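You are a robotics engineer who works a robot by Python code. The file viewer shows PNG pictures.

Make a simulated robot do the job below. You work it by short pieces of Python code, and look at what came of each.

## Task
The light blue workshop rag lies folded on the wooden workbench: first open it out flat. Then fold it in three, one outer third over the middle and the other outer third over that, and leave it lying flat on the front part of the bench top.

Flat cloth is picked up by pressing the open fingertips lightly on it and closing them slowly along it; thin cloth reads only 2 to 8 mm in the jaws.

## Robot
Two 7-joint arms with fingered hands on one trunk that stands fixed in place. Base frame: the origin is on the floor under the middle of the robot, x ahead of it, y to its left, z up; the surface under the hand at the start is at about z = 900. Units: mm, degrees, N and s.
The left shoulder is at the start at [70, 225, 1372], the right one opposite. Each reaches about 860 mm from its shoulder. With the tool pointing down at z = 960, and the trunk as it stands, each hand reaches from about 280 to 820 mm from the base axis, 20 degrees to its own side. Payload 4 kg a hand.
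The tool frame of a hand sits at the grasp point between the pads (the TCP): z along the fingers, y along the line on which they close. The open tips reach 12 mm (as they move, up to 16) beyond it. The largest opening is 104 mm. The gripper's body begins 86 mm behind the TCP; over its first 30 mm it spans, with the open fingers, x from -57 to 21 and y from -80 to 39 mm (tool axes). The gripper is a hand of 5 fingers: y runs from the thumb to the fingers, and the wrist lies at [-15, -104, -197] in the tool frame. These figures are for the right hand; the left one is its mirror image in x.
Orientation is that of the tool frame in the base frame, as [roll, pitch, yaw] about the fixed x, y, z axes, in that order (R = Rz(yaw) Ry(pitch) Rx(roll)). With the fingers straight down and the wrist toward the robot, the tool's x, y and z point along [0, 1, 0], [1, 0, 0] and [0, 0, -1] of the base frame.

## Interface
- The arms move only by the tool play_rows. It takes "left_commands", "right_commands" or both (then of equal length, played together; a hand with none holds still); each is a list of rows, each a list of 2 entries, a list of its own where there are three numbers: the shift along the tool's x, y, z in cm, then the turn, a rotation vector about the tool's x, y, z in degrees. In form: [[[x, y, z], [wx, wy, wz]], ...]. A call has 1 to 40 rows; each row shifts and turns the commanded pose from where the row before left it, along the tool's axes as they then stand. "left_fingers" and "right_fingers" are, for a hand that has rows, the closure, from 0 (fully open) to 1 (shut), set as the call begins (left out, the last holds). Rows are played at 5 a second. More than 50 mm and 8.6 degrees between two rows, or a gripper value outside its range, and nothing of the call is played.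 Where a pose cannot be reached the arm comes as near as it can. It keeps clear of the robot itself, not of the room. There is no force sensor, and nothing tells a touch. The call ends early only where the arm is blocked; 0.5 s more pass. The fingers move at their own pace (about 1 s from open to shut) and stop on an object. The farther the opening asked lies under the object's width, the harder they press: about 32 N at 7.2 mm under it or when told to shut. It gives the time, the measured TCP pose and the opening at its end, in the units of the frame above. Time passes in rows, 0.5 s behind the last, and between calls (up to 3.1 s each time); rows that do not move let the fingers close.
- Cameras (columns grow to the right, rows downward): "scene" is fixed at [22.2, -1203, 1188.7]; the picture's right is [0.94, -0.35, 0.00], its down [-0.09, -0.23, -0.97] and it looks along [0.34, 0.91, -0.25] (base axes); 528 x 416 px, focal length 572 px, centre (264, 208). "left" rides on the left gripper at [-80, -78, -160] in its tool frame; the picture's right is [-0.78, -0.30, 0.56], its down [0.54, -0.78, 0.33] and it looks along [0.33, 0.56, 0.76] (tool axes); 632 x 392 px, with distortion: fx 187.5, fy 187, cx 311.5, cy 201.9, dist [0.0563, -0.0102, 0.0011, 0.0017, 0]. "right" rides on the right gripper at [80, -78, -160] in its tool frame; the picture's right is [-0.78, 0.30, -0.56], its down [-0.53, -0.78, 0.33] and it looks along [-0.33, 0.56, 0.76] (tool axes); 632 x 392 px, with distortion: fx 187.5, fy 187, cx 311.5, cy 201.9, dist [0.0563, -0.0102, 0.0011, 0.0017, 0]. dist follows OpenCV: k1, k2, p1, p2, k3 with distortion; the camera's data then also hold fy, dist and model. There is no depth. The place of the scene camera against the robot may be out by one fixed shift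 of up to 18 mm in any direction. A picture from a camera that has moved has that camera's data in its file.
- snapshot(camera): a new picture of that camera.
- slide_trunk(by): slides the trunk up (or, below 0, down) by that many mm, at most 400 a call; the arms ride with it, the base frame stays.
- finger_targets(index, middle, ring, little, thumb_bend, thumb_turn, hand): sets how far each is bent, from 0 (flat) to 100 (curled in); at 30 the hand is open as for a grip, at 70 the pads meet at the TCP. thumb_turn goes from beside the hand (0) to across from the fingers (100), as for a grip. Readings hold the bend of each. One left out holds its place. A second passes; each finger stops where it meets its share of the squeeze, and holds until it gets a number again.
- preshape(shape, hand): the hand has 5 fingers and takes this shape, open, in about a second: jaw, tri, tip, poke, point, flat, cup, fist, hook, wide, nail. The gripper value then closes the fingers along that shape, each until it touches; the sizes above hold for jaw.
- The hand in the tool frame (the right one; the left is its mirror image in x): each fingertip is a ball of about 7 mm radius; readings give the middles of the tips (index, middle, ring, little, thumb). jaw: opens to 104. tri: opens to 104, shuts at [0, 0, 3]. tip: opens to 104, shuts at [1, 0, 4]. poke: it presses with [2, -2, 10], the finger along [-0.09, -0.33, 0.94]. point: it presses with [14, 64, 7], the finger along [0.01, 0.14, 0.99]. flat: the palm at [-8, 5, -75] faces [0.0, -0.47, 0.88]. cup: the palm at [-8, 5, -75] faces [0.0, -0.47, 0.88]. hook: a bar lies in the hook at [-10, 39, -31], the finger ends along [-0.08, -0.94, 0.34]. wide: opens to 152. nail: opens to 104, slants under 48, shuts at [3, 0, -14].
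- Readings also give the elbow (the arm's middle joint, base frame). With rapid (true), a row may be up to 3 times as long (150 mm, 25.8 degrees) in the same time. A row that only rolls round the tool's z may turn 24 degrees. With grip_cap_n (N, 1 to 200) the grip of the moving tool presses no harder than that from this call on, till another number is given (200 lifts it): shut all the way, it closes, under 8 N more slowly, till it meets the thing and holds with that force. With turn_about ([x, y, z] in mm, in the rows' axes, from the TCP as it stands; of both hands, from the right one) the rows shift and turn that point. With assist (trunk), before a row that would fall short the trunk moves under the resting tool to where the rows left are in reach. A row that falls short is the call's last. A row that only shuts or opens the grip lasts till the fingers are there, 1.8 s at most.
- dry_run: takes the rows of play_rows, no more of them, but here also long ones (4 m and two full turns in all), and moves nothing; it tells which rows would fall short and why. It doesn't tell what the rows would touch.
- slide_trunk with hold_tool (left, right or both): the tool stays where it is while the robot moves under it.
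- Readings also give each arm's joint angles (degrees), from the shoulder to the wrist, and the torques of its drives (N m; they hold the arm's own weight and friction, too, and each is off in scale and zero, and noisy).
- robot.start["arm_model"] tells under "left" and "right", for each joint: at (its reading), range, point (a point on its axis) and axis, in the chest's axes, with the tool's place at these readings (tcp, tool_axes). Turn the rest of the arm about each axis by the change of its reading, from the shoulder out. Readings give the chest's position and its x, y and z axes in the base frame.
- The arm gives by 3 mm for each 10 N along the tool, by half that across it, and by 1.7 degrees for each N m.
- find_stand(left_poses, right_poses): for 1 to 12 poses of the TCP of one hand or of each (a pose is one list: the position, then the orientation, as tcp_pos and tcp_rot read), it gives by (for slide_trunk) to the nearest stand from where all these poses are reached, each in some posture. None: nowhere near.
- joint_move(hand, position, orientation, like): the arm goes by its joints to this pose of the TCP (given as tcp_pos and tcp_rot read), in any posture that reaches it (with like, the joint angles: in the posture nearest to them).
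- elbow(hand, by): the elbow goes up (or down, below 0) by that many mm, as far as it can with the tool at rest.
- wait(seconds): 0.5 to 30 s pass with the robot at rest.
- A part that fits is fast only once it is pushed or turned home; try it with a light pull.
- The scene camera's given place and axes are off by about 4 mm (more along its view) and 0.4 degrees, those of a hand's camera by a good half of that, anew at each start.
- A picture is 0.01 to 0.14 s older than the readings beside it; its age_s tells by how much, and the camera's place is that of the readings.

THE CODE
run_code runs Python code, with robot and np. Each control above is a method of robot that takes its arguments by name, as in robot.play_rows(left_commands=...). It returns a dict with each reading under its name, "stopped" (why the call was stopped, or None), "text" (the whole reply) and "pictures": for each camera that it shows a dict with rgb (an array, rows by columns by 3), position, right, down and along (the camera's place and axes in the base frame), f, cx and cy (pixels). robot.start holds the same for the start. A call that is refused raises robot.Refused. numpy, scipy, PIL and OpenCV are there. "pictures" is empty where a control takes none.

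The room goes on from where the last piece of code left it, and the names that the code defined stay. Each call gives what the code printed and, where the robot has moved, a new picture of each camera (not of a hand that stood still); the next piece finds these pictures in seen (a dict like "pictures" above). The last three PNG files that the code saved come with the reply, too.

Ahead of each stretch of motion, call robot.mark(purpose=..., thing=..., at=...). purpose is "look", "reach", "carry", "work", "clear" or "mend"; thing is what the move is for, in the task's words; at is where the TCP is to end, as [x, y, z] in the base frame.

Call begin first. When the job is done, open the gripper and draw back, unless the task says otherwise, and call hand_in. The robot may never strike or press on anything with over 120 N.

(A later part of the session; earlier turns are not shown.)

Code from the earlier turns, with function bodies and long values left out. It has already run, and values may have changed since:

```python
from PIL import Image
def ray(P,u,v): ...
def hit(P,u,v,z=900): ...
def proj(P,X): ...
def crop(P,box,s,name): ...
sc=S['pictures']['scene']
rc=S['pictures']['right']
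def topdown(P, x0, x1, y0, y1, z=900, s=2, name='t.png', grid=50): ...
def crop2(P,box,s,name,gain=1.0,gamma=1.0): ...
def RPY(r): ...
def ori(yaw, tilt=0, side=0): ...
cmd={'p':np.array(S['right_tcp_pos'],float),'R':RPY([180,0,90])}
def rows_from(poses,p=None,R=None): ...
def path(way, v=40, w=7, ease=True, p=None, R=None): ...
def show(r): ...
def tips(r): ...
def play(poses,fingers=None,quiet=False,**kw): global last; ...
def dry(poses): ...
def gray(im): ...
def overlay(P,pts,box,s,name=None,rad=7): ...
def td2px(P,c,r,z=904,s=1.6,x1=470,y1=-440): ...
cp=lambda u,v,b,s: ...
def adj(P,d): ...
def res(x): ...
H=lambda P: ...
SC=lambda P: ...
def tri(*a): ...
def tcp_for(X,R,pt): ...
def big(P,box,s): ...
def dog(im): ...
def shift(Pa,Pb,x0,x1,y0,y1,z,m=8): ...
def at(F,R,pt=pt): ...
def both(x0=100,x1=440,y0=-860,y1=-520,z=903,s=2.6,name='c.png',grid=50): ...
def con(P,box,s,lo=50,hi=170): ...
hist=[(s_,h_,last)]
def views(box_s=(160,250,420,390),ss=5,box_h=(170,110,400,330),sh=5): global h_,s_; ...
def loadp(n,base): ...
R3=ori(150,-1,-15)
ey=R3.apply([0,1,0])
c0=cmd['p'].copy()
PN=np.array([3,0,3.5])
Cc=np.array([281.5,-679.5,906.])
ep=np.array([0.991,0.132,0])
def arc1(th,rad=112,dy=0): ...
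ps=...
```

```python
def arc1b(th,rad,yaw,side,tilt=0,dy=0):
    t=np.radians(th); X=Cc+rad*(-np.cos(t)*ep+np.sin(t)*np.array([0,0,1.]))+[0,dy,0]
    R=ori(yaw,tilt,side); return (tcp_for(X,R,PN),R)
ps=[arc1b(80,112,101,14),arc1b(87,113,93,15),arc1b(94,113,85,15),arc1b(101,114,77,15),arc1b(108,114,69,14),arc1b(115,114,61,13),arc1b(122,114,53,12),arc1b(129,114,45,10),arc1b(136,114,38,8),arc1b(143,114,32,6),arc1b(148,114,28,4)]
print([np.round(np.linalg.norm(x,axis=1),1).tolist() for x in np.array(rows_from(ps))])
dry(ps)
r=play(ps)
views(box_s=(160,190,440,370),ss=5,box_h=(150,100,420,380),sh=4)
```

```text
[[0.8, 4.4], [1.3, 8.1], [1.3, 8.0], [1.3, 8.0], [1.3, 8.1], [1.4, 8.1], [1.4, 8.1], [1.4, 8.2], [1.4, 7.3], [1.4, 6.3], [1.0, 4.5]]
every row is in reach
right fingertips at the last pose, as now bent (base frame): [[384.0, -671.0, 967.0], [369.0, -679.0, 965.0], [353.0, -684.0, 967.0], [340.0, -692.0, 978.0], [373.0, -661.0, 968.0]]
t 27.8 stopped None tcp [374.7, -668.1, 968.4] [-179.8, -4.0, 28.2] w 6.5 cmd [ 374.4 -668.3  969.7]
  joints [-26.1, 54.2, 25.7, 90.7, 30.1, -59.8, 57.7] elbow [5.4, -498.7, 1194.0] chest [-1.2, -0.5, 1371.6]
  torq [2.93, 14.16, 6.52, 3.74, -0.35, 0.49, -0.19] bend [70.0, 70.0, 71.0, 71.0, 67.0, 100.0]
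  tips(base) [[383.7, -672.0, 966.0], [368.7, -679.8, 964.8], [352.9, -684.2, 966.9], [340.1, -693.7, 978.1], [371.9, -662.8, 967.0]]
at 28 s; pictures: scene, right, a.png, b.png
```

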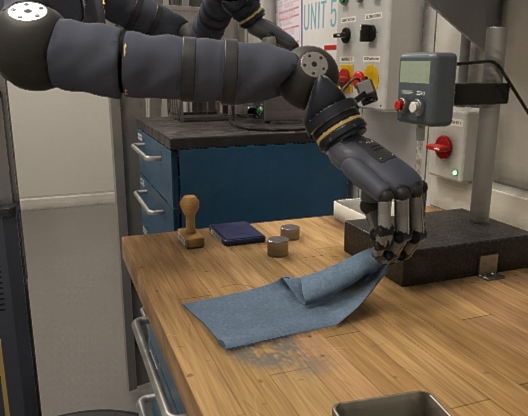

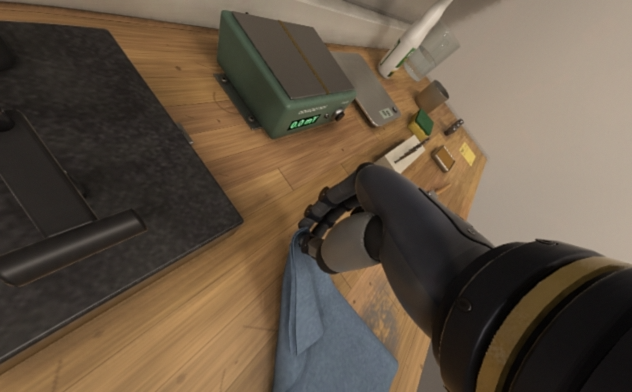

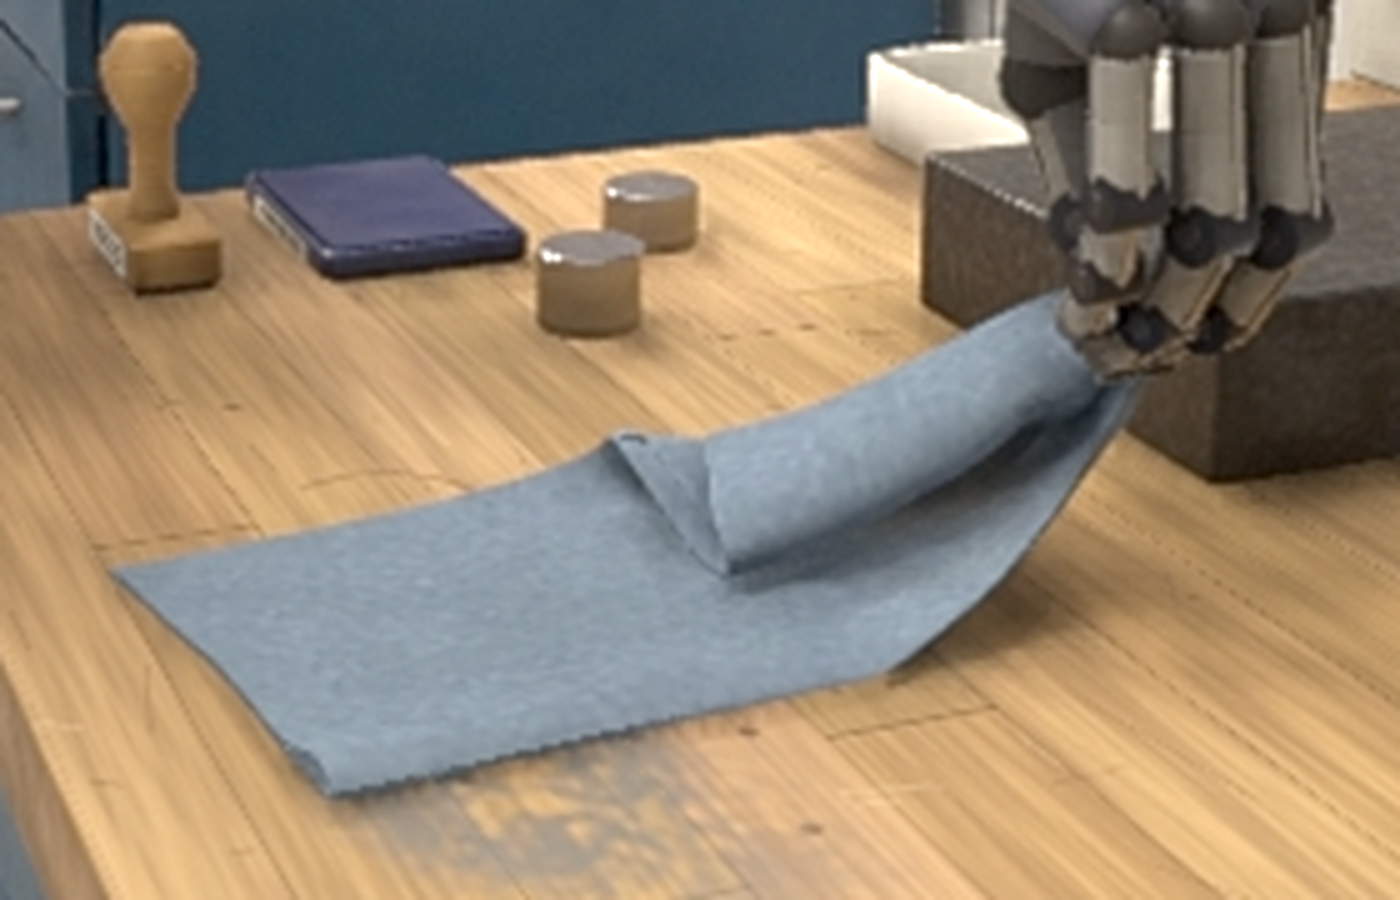

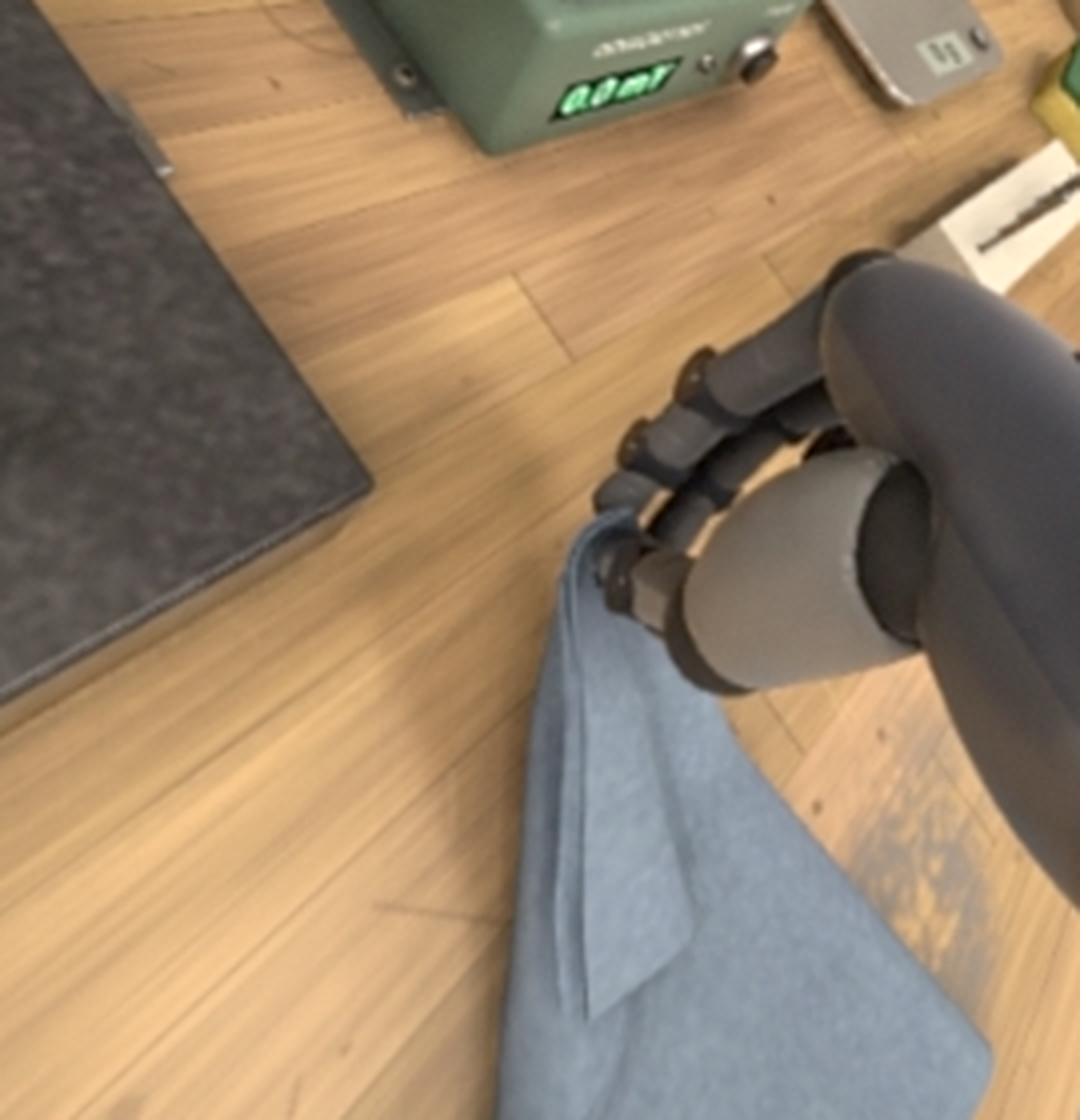

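```python
bs=(160,190);bh=(150,100)
print('tip1',tri((h_,cp(588,1018,bh,4)),(s_,cp(705,440,bs,5))))
print('tip2',tri((h_,cp(565,1015,bh,4)),(s_,cp(705,440,bs,5))))
print('flute',tri((h_,cp(695,925,bh,4)),(s_,cp(728,572,bs,5))))
print('O',hit(s_,*cp(890,678,bs,5),903),'Mp',hit(s_,*cp(332,797,bs,5),903),'D',hit(s_,*cp(108,572,bs,5),903))
print('granite corner',tri((h_,cp(372,485,bh,4)),(s_,cp(1213,305,bs,5))))
print('lever end',tri((h_,(141,222)),(s_,(391,187))),'other',tri((h_,(2,271)),(s_,(376,182))))
rcH=H(rc)
print('gauge red button',tri((rcH,(481,181)),(s_,(398,105))),'white',tri((rcH,(493,196)),(s_,(413,107))))
print('cam',h_['position'])
Image.fromarray(np.hstack([big(s_,(265,240,405,340),7),big(h_,(250,210,360,392),4)[:700]])).save('a.png')
```

```text
tip1 (array([ 288. , -606.6,  925.9]), [0.6, 0.6])
tip2 (array([ 290.9, -602.8,  923.7]), [1.6, 1.6])
flute (array([ 273.3, -646.6,  910.8]), [2.2, 2.2])
O [ 291.41636296 -696.99465382  903.        ] Mp [ 161.40723707 -705.4229242   903.        ] D [ 143.91554699 -581.00322929  903.        ]
granite corner (array([ 420.5, -625.4,  951.5]), [1.3, 1.3])
lever end (array([ 434.9, -566.8, 1020.1]), [1.0, 1.0]) other (array([ 435.8, -530.9, 1020.3]), [0.7, 0.7])
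gauge red button (array([ 463.1, -531.9, 1126.1]), [0.7, 0.7]) white (array([ 462.5, -567.3, 1125.5]), [0.2, 0.2])
cam [ 396.2029859  -566.39954932 1130.24102644]
at 28 s; pictures: a.png
```

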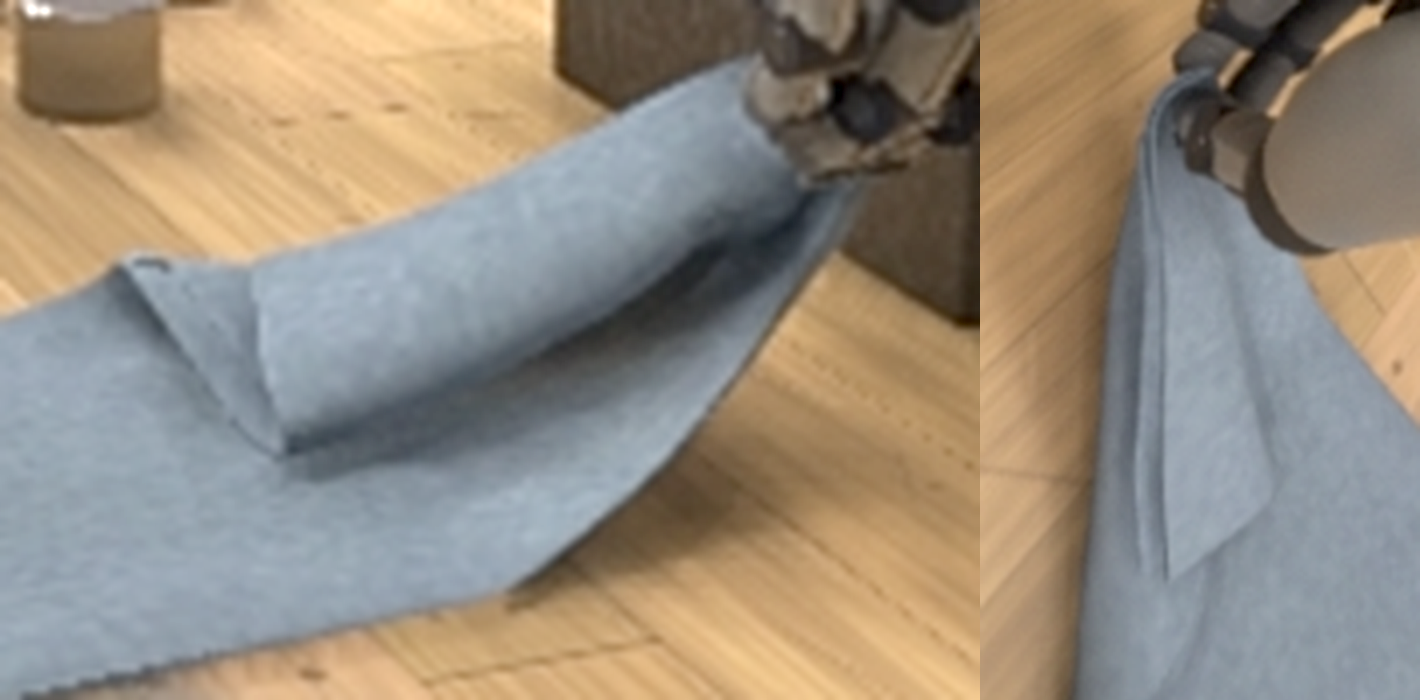

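```python
ps=[arc1b(153,115,27,2,dy=-1),arc1b(160,115,26,-1,dy=-2),arc1b(167,115,25,-4,dy=-3),arc1b(172,115,25,-7,dy=-3),arc1b(174,115,25,-8,dy=-3)]
r=play(ps,quiet=True); print(tips(r).round())
robot.mark(purpose="clear",thing="top flap of the rag",at=(cmd['p']+[5,-18,45]).round().tolist())
c0=cmd['p'].copy(); Rr=cmd['R']; ey=Rr.apply([0,1,0])
r=play([(c0+ey*4,Rr),(c0+ey*8+[0,0,1],Rr),(c0+ey*11+[0,0,6],Rr),(c0+ey*15+[0,0,18],Rr),(c0+ey*17+[0,0,33],Rr),(c0+ey*17+[0,0,45],Rr)],fingers=0.72)
views(box_s=(160,220,440,370),ss=5,box_h=(170,150,420,392),sh=4)
```

```text
[[ 402. -673.  919.]
 [ 386. -680.  921.]
 [ 371. -683.  927.]
 [ 360. -691.  941.]
 [ 391. -663.  921.]]
t 31.0 stopped None tcp [398.8, -682.1, 966.7] [180.0, 7.9, 25.1] w 27.2 cmd [ 399.8 -683.9  966.9]
  joints [-7.1, 57.5, 8.6, 82.1, 22.5, -71.1, 58.2] elbow [67.4, -503.7, 1195.7] chest [-1.0, -0.4, 1371.5]
  torq [5.87, 16.99, 6.82, 3.84, -0.55, 0.15, -0.23] bend [58.0, 59.0, 59.0, 59.0, 59.0, 100.0]
  tips(base) [[413.4, -699.5, 962.1], [396.9, -706.2, 964.1], [383.2, -713.6, 971.2], [372.8, -720.7, 983.9], [389.6, -662.2, 963.6]]
at 31 s; pictures: scene, right, a.png, b.png
```

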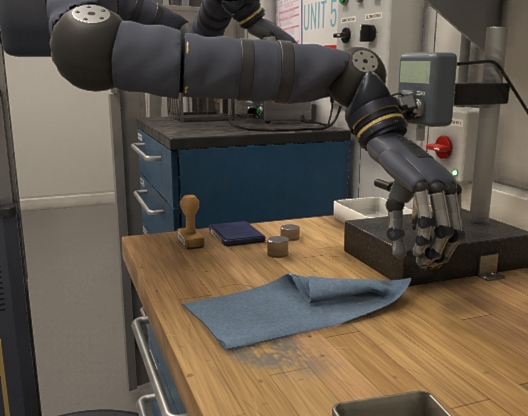

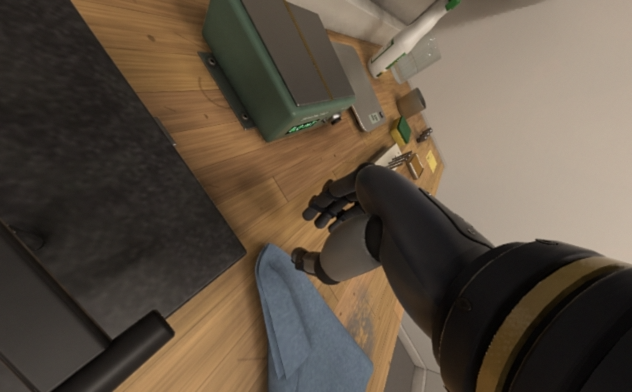

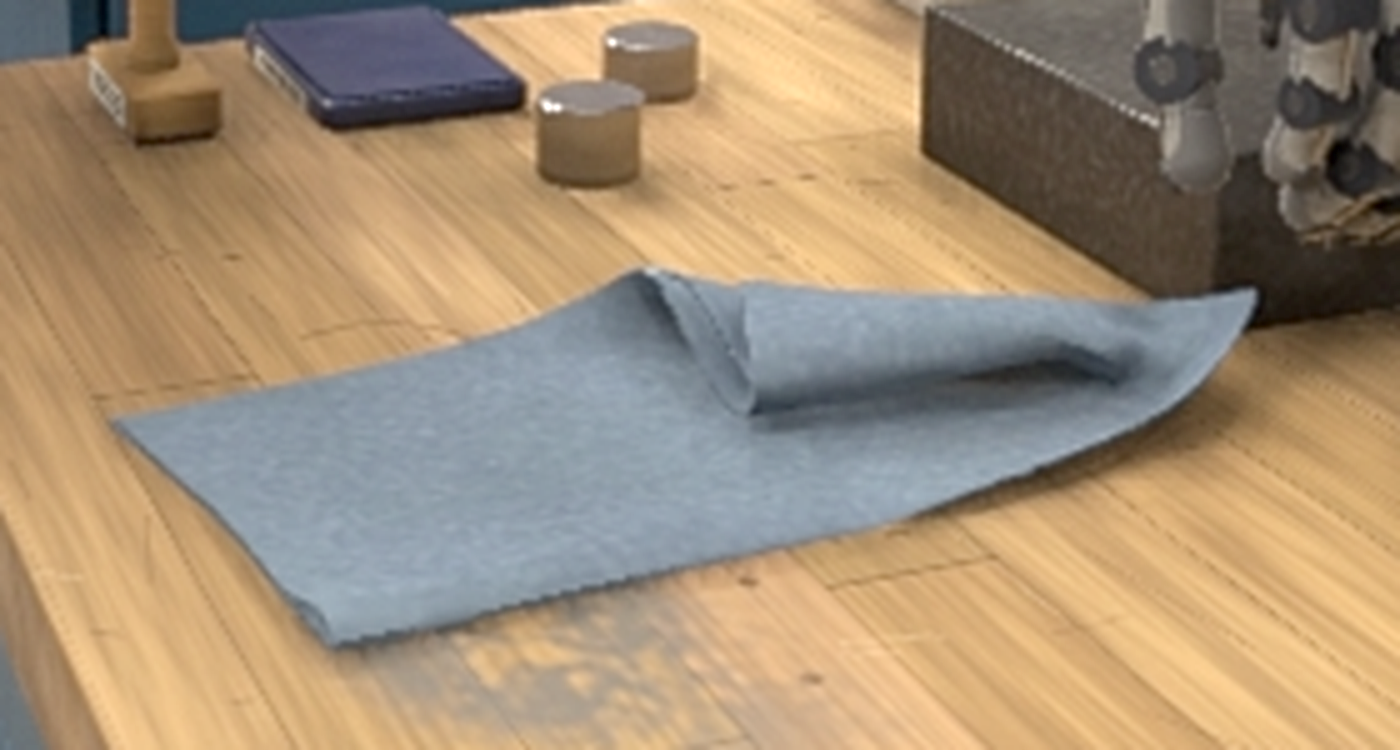

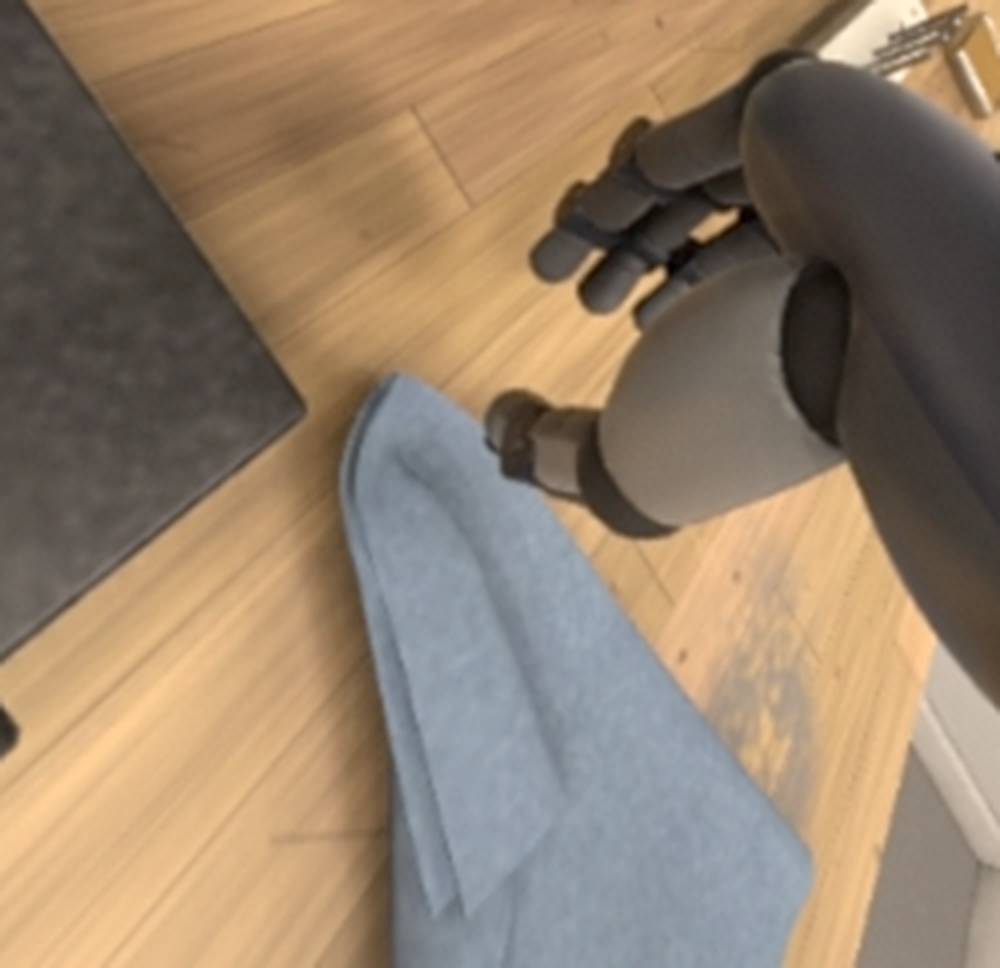

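```python
bs=(160,220);bh=(170,150)
print('tipB',tri((h_,cp(468,917,bh,4)),(s_,cp(742,285,bs,5))))
print('tipA',tri((h_,cp(435,917,bh,4)),(s_,cp(742,285,bs,5))))
print('flute',tri((h_,cp(560,805,bh,4)),(s_,cp(752,412,bs,5))))
print('M',tri((h_,cp(398,373,bh,4)),(s_,cp(1256,290,bs,5))))
print('O',hit(s_,*cp(910,517,bs,5),903),'Mp',hit(s_,*cp(335,647,bs,5),903),'D',hit(s_,*cp(110,422,bs,5),903))
Image.fromarray(con(s_,(270,262,420,325),10,40,190)).save('a.png')
Image.fromarray(con(h_,(240,235,340,392),8,30,150)).save('b.png')
both(x0=110,x1=450,y0=-760,y1=-500,z=910,s=3.2,grid=20)
```

```text
tipB (array([ 299.8, -603.1,  924.1]), [0.8, 0.8])
tipA (array([ 303.6, -597.9,  920.9]), [2.2, 2.2])
flute (array([ 282.6, -640.1,  909.6]), [2.2, 2.2])
M (array([ 411.3, -658.5,  928.1]), [0.5, 0.5])
O [ 298.11668686 -693.68465366  903.        ] Mp [ 161.97017987 -705.63466406  903.        ] D [ 144.36073701 -581.17045715  903.        ]
at 31 s; pictures: a.png, b.png, c.png
```

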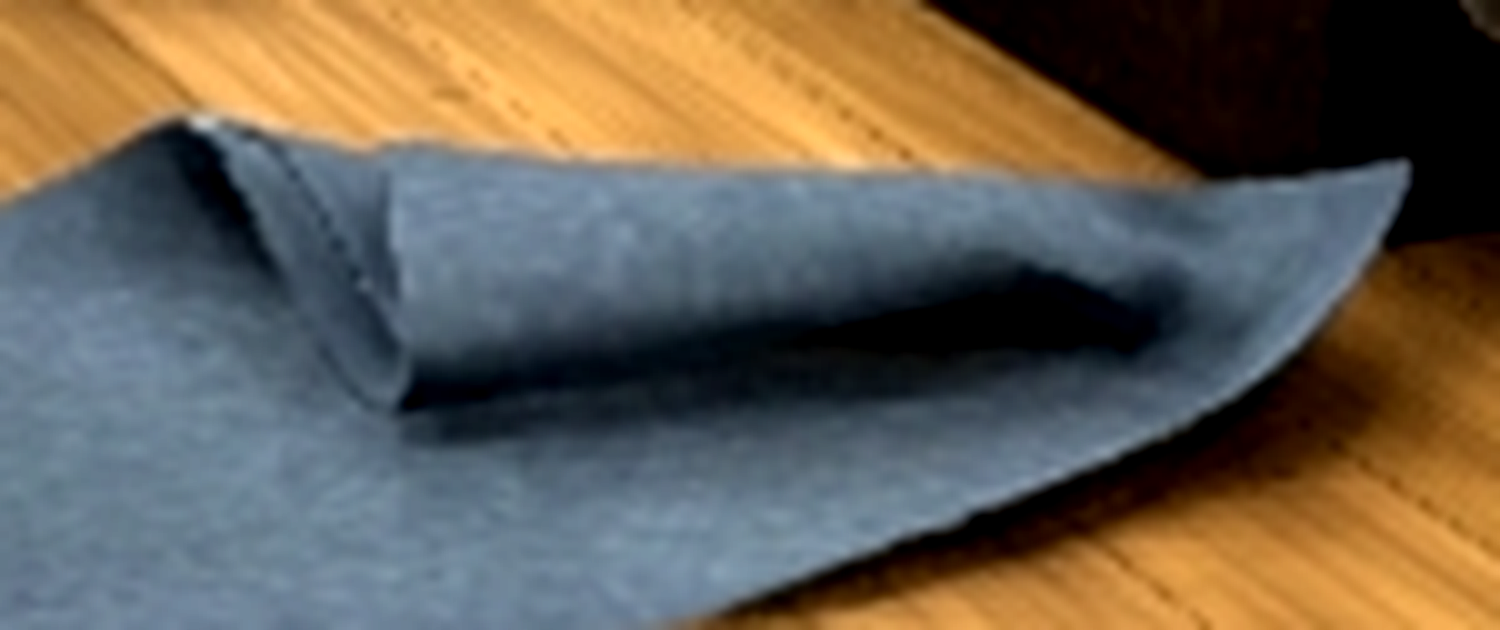

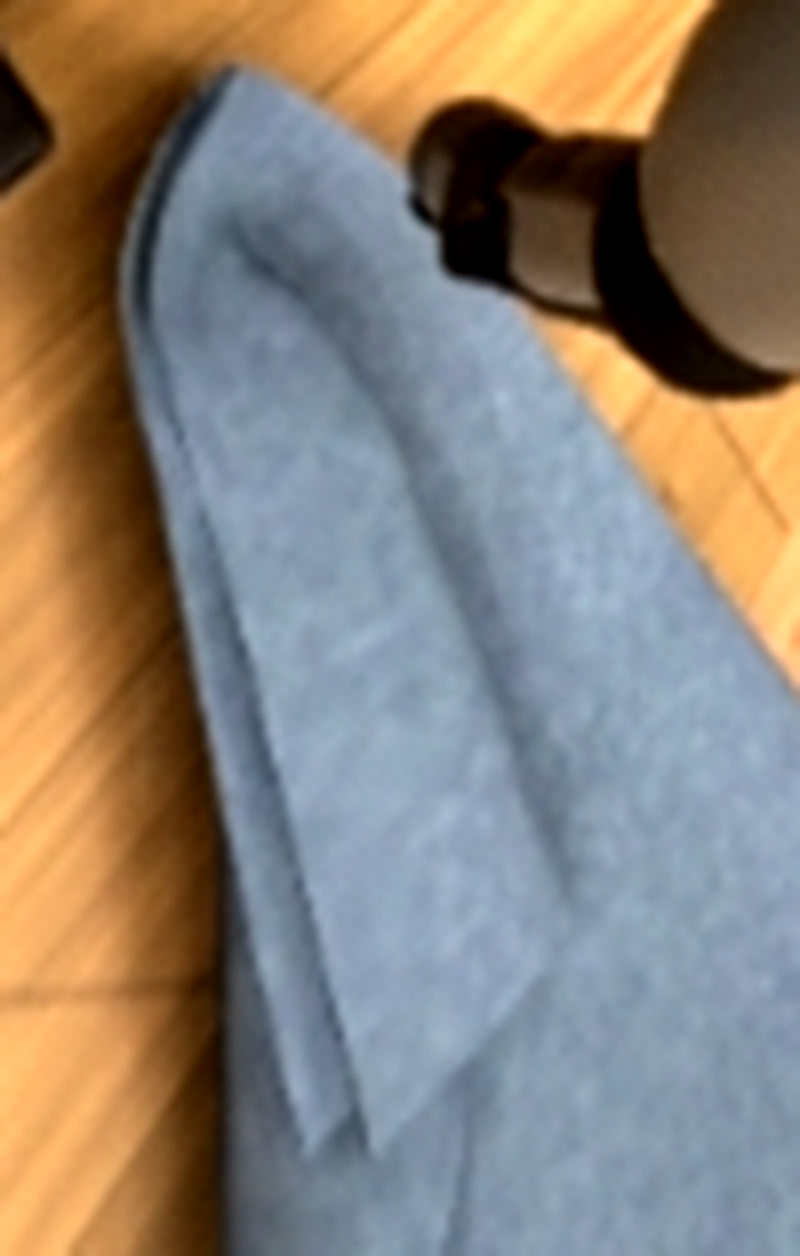

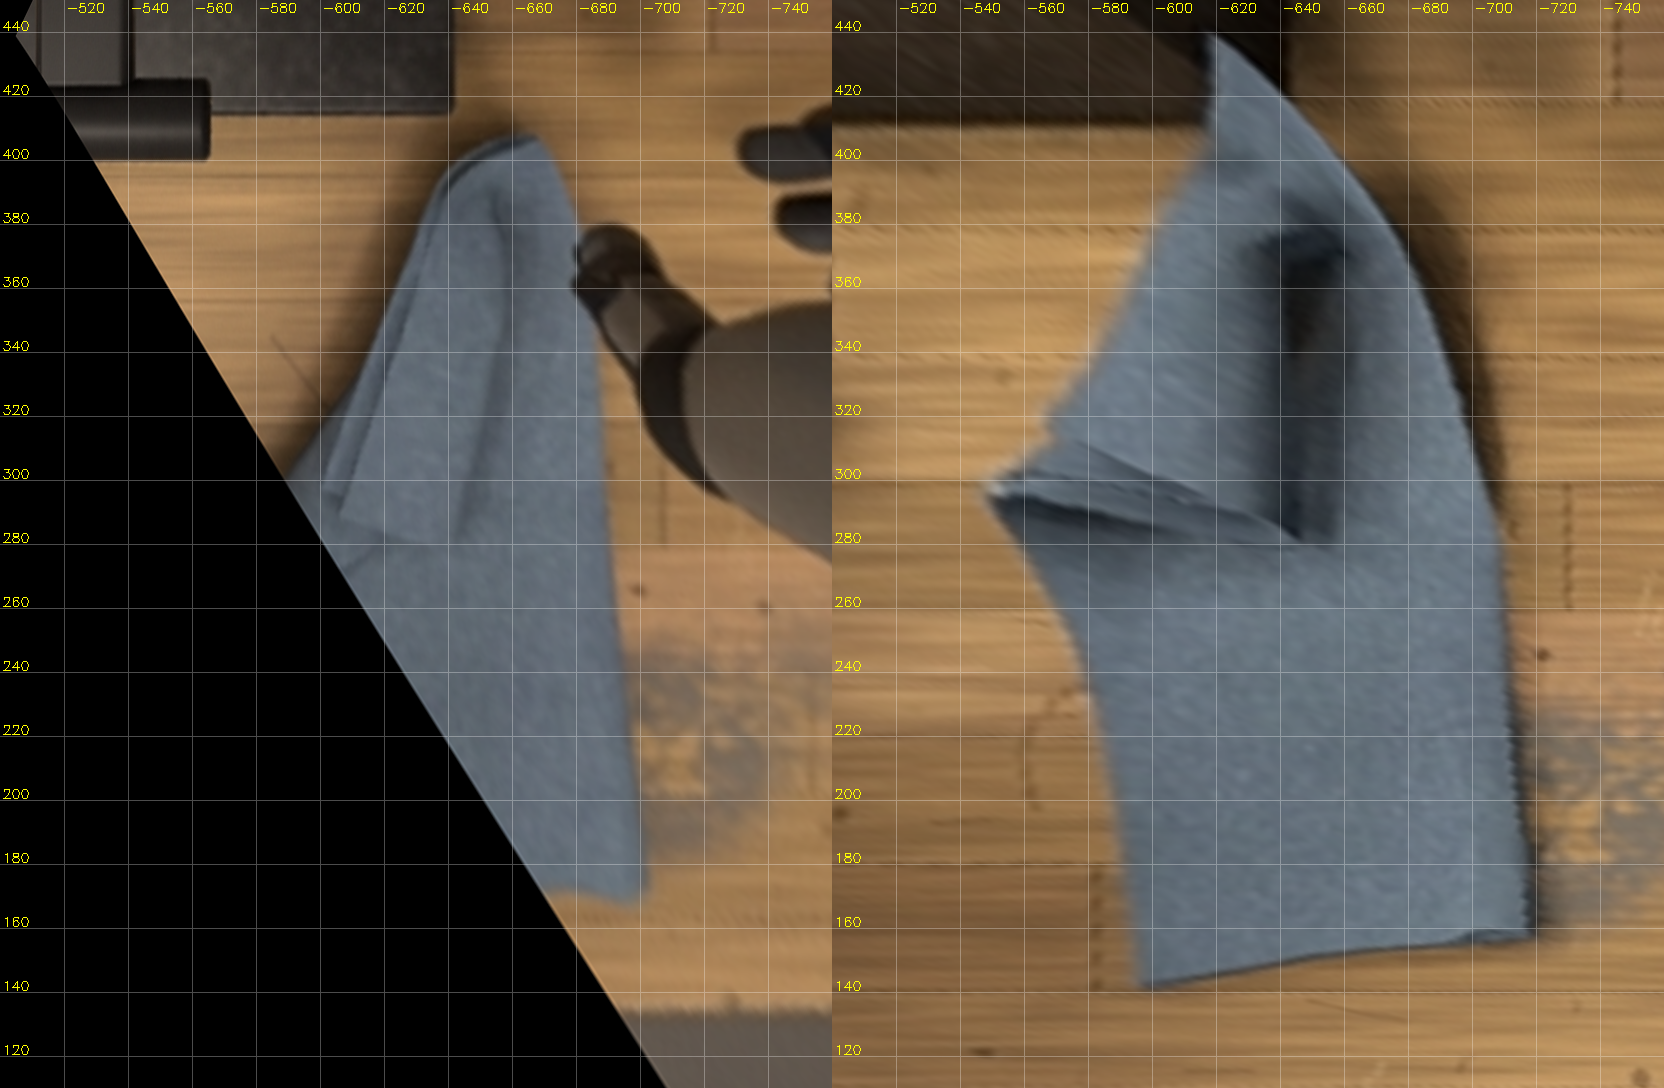

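```python
def THp(c): return np.array([0,-(7.8+52*(1-c)),3.])
def IXp(c): return np.array([5.7,(7.3+52*(1-c)),4.])
R4=ori(-5,10,-5)
p6=tcp_for([318,-601,941],R4,THp(0.77)); print(p6)
robot.mark(purpose="reach",thing="upper free corner of the rag",at=(p6-[0,0,20]).round().tolist())
ps=path([(p6+[25,-22,14],ori(6,6,-6)),(p6,R4)],v=25,w=6)
r=play(ps,fingers=0.77)
views(box_s=(250,225,420,335),ss=8,box_h=(220,170,390,320),sh=7)
```

```text
[ 316.60966937 -619.89155178  947.37446878]
t 32.9 stopped None tcp [317.7, -618.9, 946.3] [170.0, 4.7, -5.8] w 23.9 cmd [ 316.6 -619.9  947.4]
  joints [-17.6, 46.4, 10.9, 100.1, 0.9, -95.4, 92.5] elbow [22.7, -468.3, 1152.6] chest [-0.9, -0.4, 1371.7]
  torq [3.18, 12.65, 5.36, 4.39, -0.9, -0.12, -0.2] bend [61.0, 61.0, 61.0, 61.0, 61.0, 100.0]
  tips(base) [[321.5, -638.9, 945.5], [305.7, -637.6, 945.7], [287.8, -634.7, 951.7], [275.5, -634.6, 966.8], [319.4, -600.2, 939.8]]
at 33 s; pictures: scene, right, a.png, b.png
```

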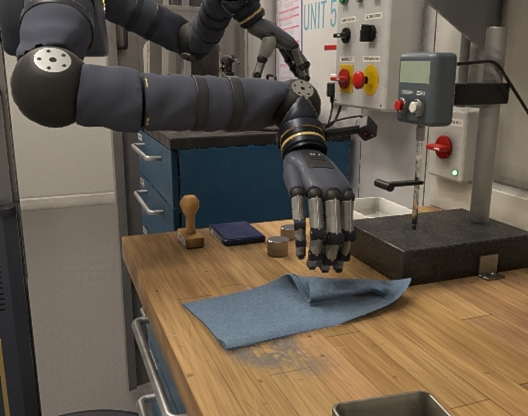

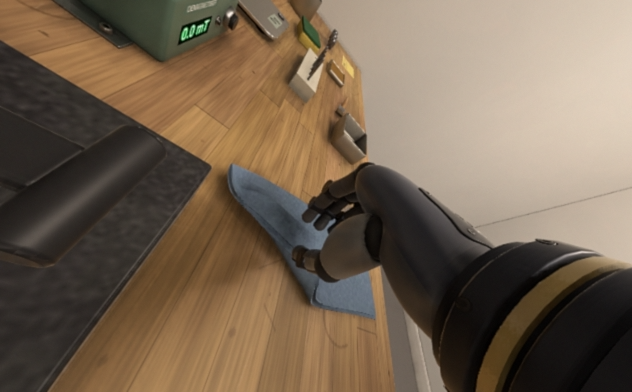

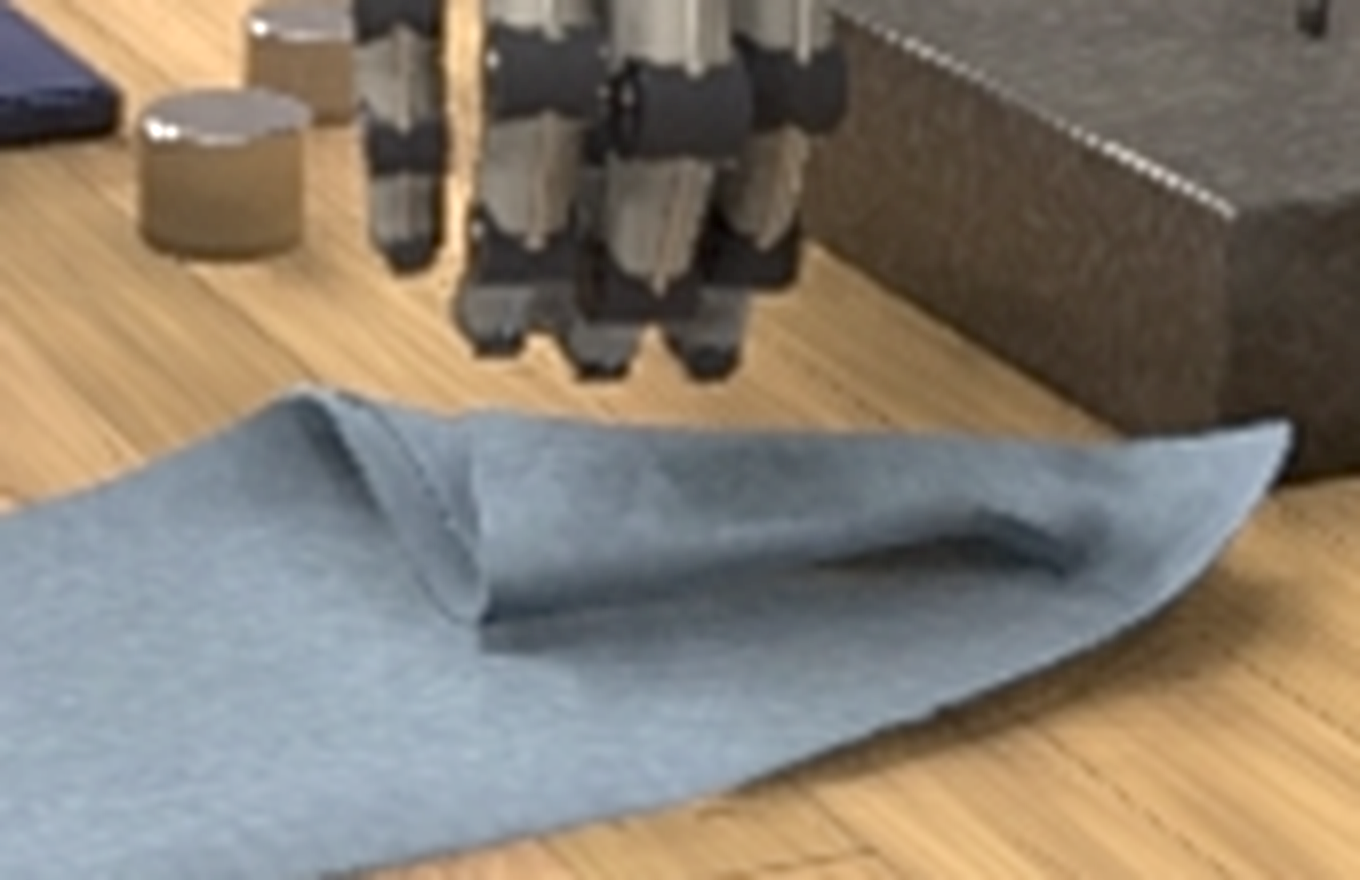

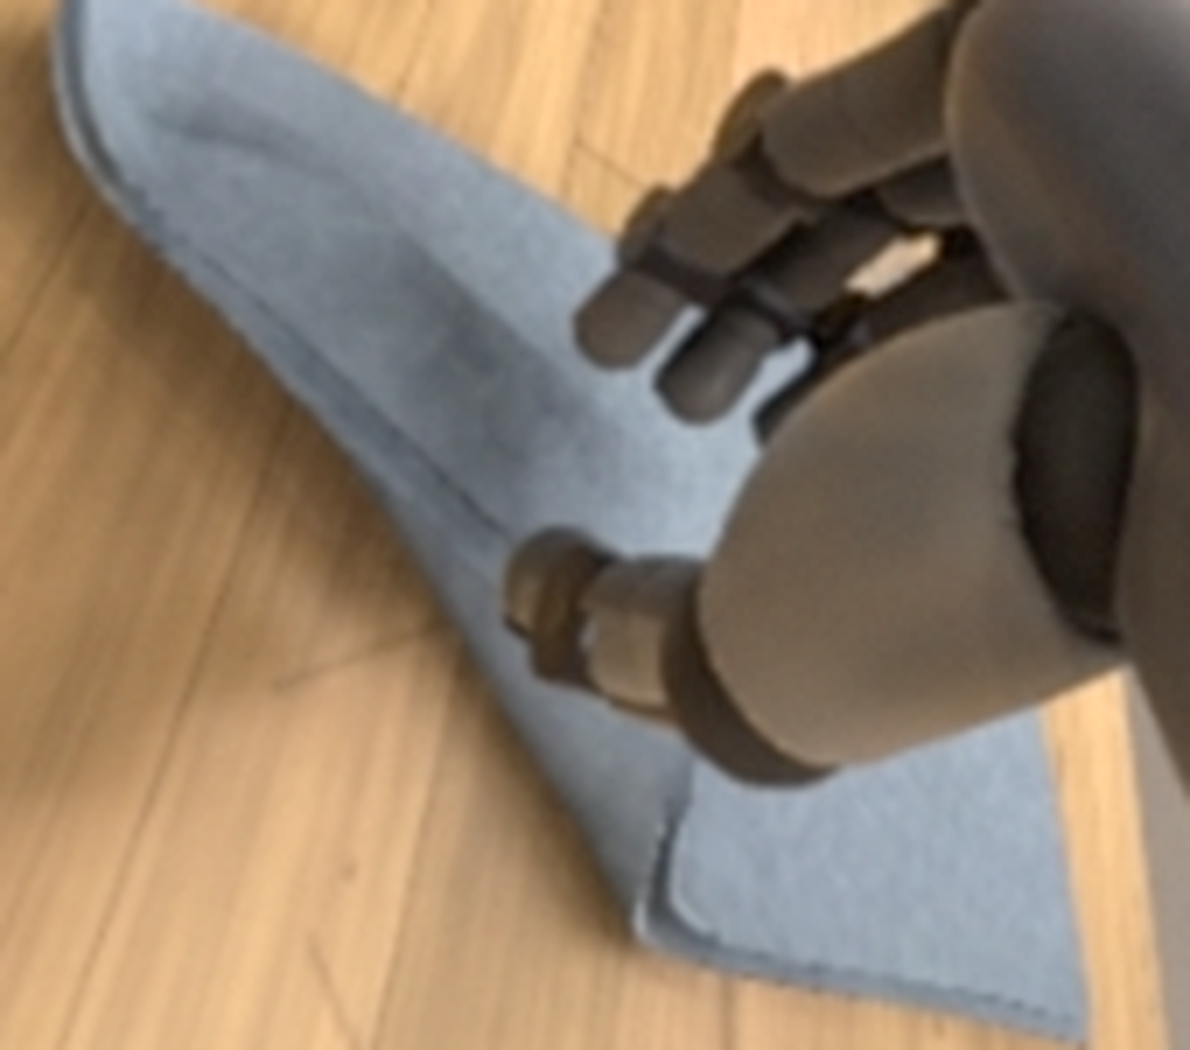

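```python
hp=hist[-2][1]
def ctr(P,box,s):
    im=Image.fromarray(P['rgb']).crop(box); a=np.array(im.resize((im.width*s,im.height*s),Image.LANCZOS)).astype(float)[:,:,2]
    a=np.clip((a-np.percentile(a,25))/(np.percentile(a,99)-np.percentile(a,25)),0,1); return np.dstack([(a*255).astype(np.uint8)]*3)
Image.fromarray(np.hstack([ctr(h_,(240,195,320,285),10),ctr(hp,(245,300,325,390),10)])).save('a.png')
ims=[]
for z in (918,924):
    ims.append(np.hstack([topdown(P,270,380,-660,-570,z=z,s=5,name=None,grid=10) for P in (hp,h_,s_)]))
Image.fromarray(np.vstack(ims)).save('b.png')
print(hp['position'],h_['position'])
```

```text
[ 457.99704469 -568.37879143 1108.91882008] [ 417.23569008 -522.20380416 1080.80369327]
at 33 s; pictures: a.png, b.png
```

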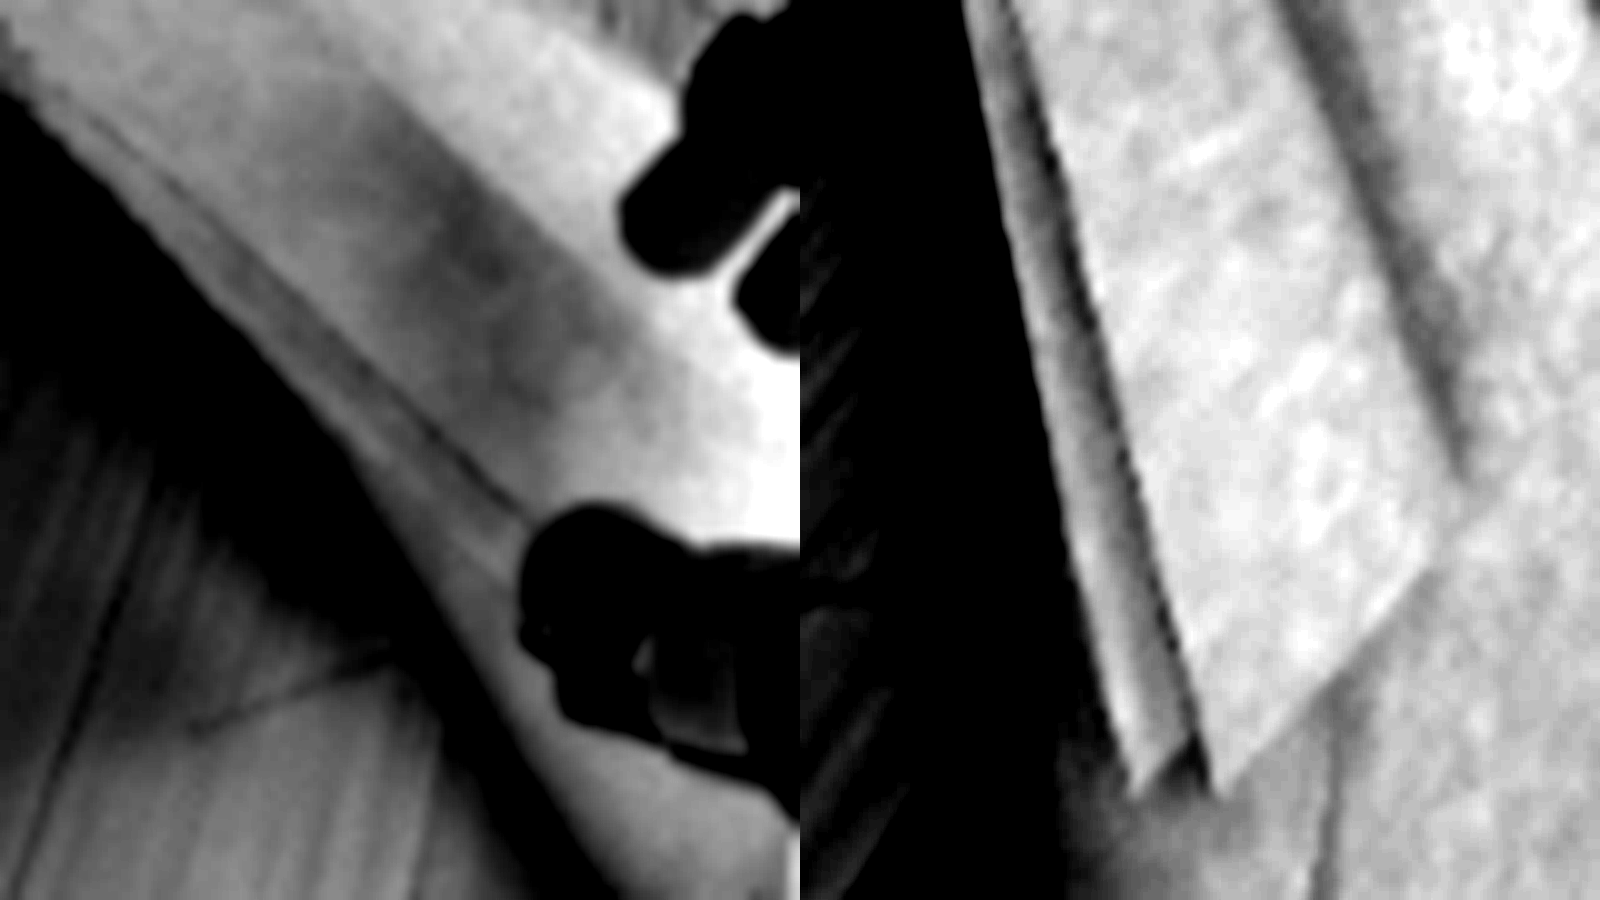

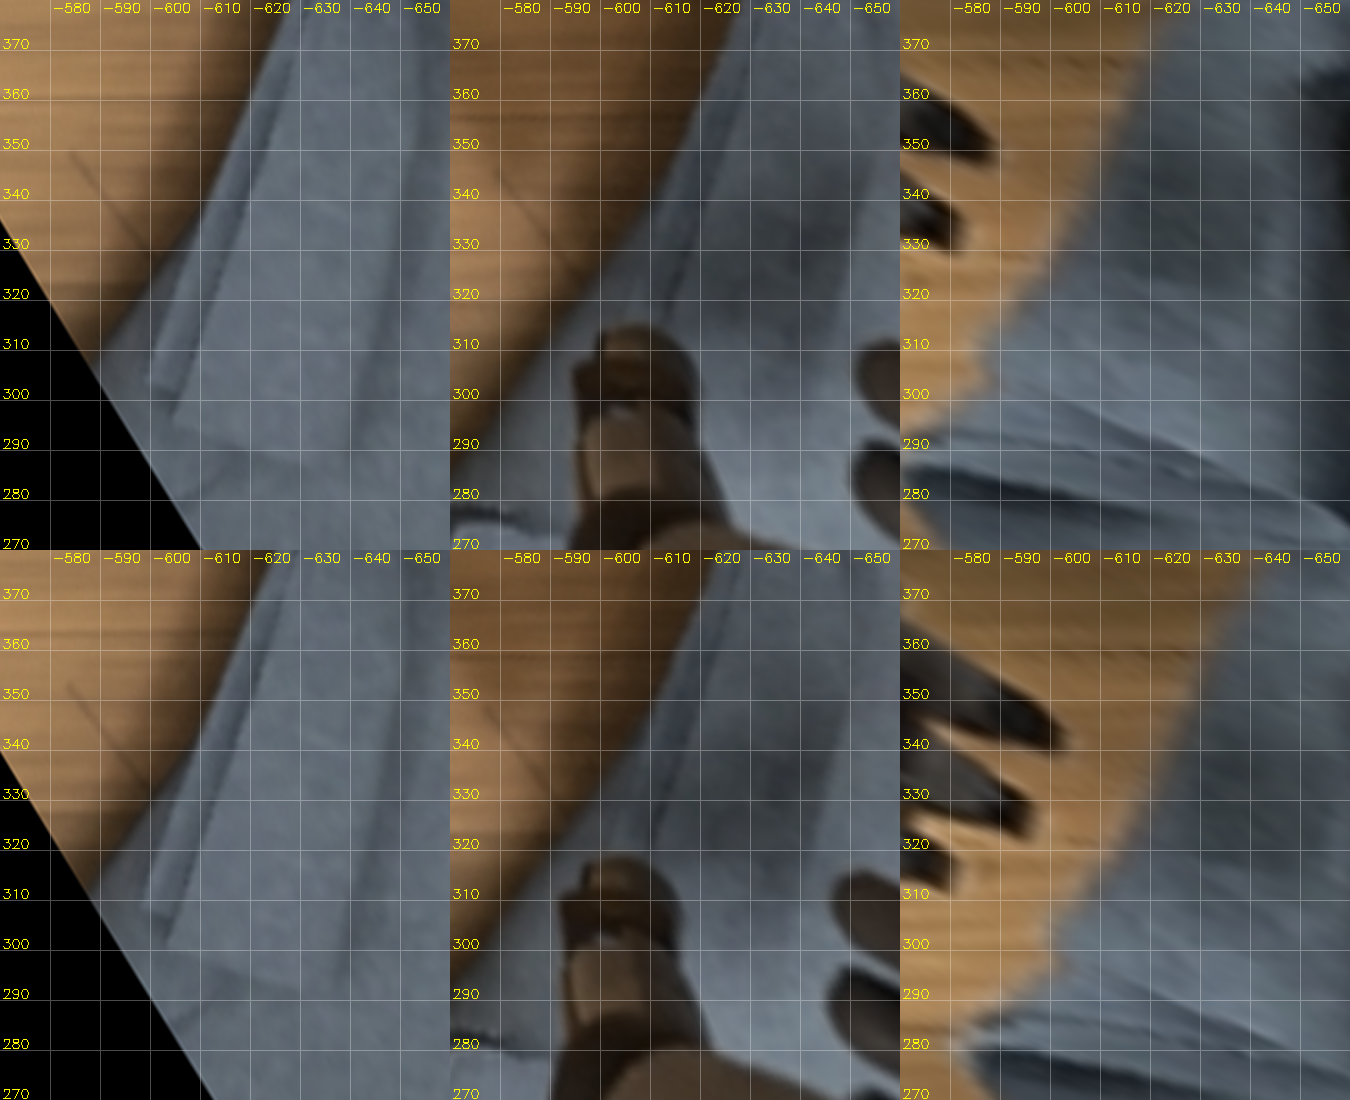

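```python
b=(345,40,475,200)
Image.fromarray(np.hstack([big(sc,b,4),big(hist[-2][0],b,4),big(s_,b,4)])).save('a.png')
b=(385,45,465,135)
Image.fromarray(np.hstack([big(sc,b,6),overlay(hist[-2][0],hp['position'],b,6,rad=3),big(s_,b,6)])).save('b.png')
for i,(a,bb,rr) in enumerate(hist): print(i,rr['clock'],bb['position'].round(),rr['right_joint torques'])
h3=hist[1][1]
Image.fromarray(np.hstack([big(h3,(480,70,630,190),5),big(rc,(440,100,590,220),5)])).save('c.png')
```

```text
0 13.0 [  88. -577. 1070.] [-3.41, 10.09, 5.17, 3.42, 0.74, 0.31, -0.25]
1 16.4 [  38. -705. 1065.] [-2.27, 15.86, 5.45, 3.3, 0.76, -0.25, -0.13]
2 17.6 [  43. -706. 1049.] [-1.97, 15.99, 4.94, 2.73, 0.78, -0.39, -0.22]
3 18.5 [  46. -700. 1048.] [-1.34, 14.98, 4.72, 3.03, 0.71, -0.26, -0.17]
4 20.4 [  49. -695. 1049.] [-1.38, 15.71, 5.12, 2.92, 0.82, -0.31, -0.18]
5 22.8 [ 172. -668. 1188.] [0.47, 15.84, 6.3, 3.17, 0.78, 0.08, -0.23]
6 27.8 [ 396. -566. 1130.] [2.93, 14.16, 6.52, 3.74, -0.35, 0.49, -0.19]
7 31.0 [ 458. -568. 1109.] [5.87, 16.99, 6.82, 3.84, -0.55, 0.15, -0.23]
8 32.9 [ 417. -522. 1081.] [3.18, 12.65, 5.36, 4.39, -0.9, -0.12, -0.2]
at 33 s; pictures: a.png, b.png, c.png
```

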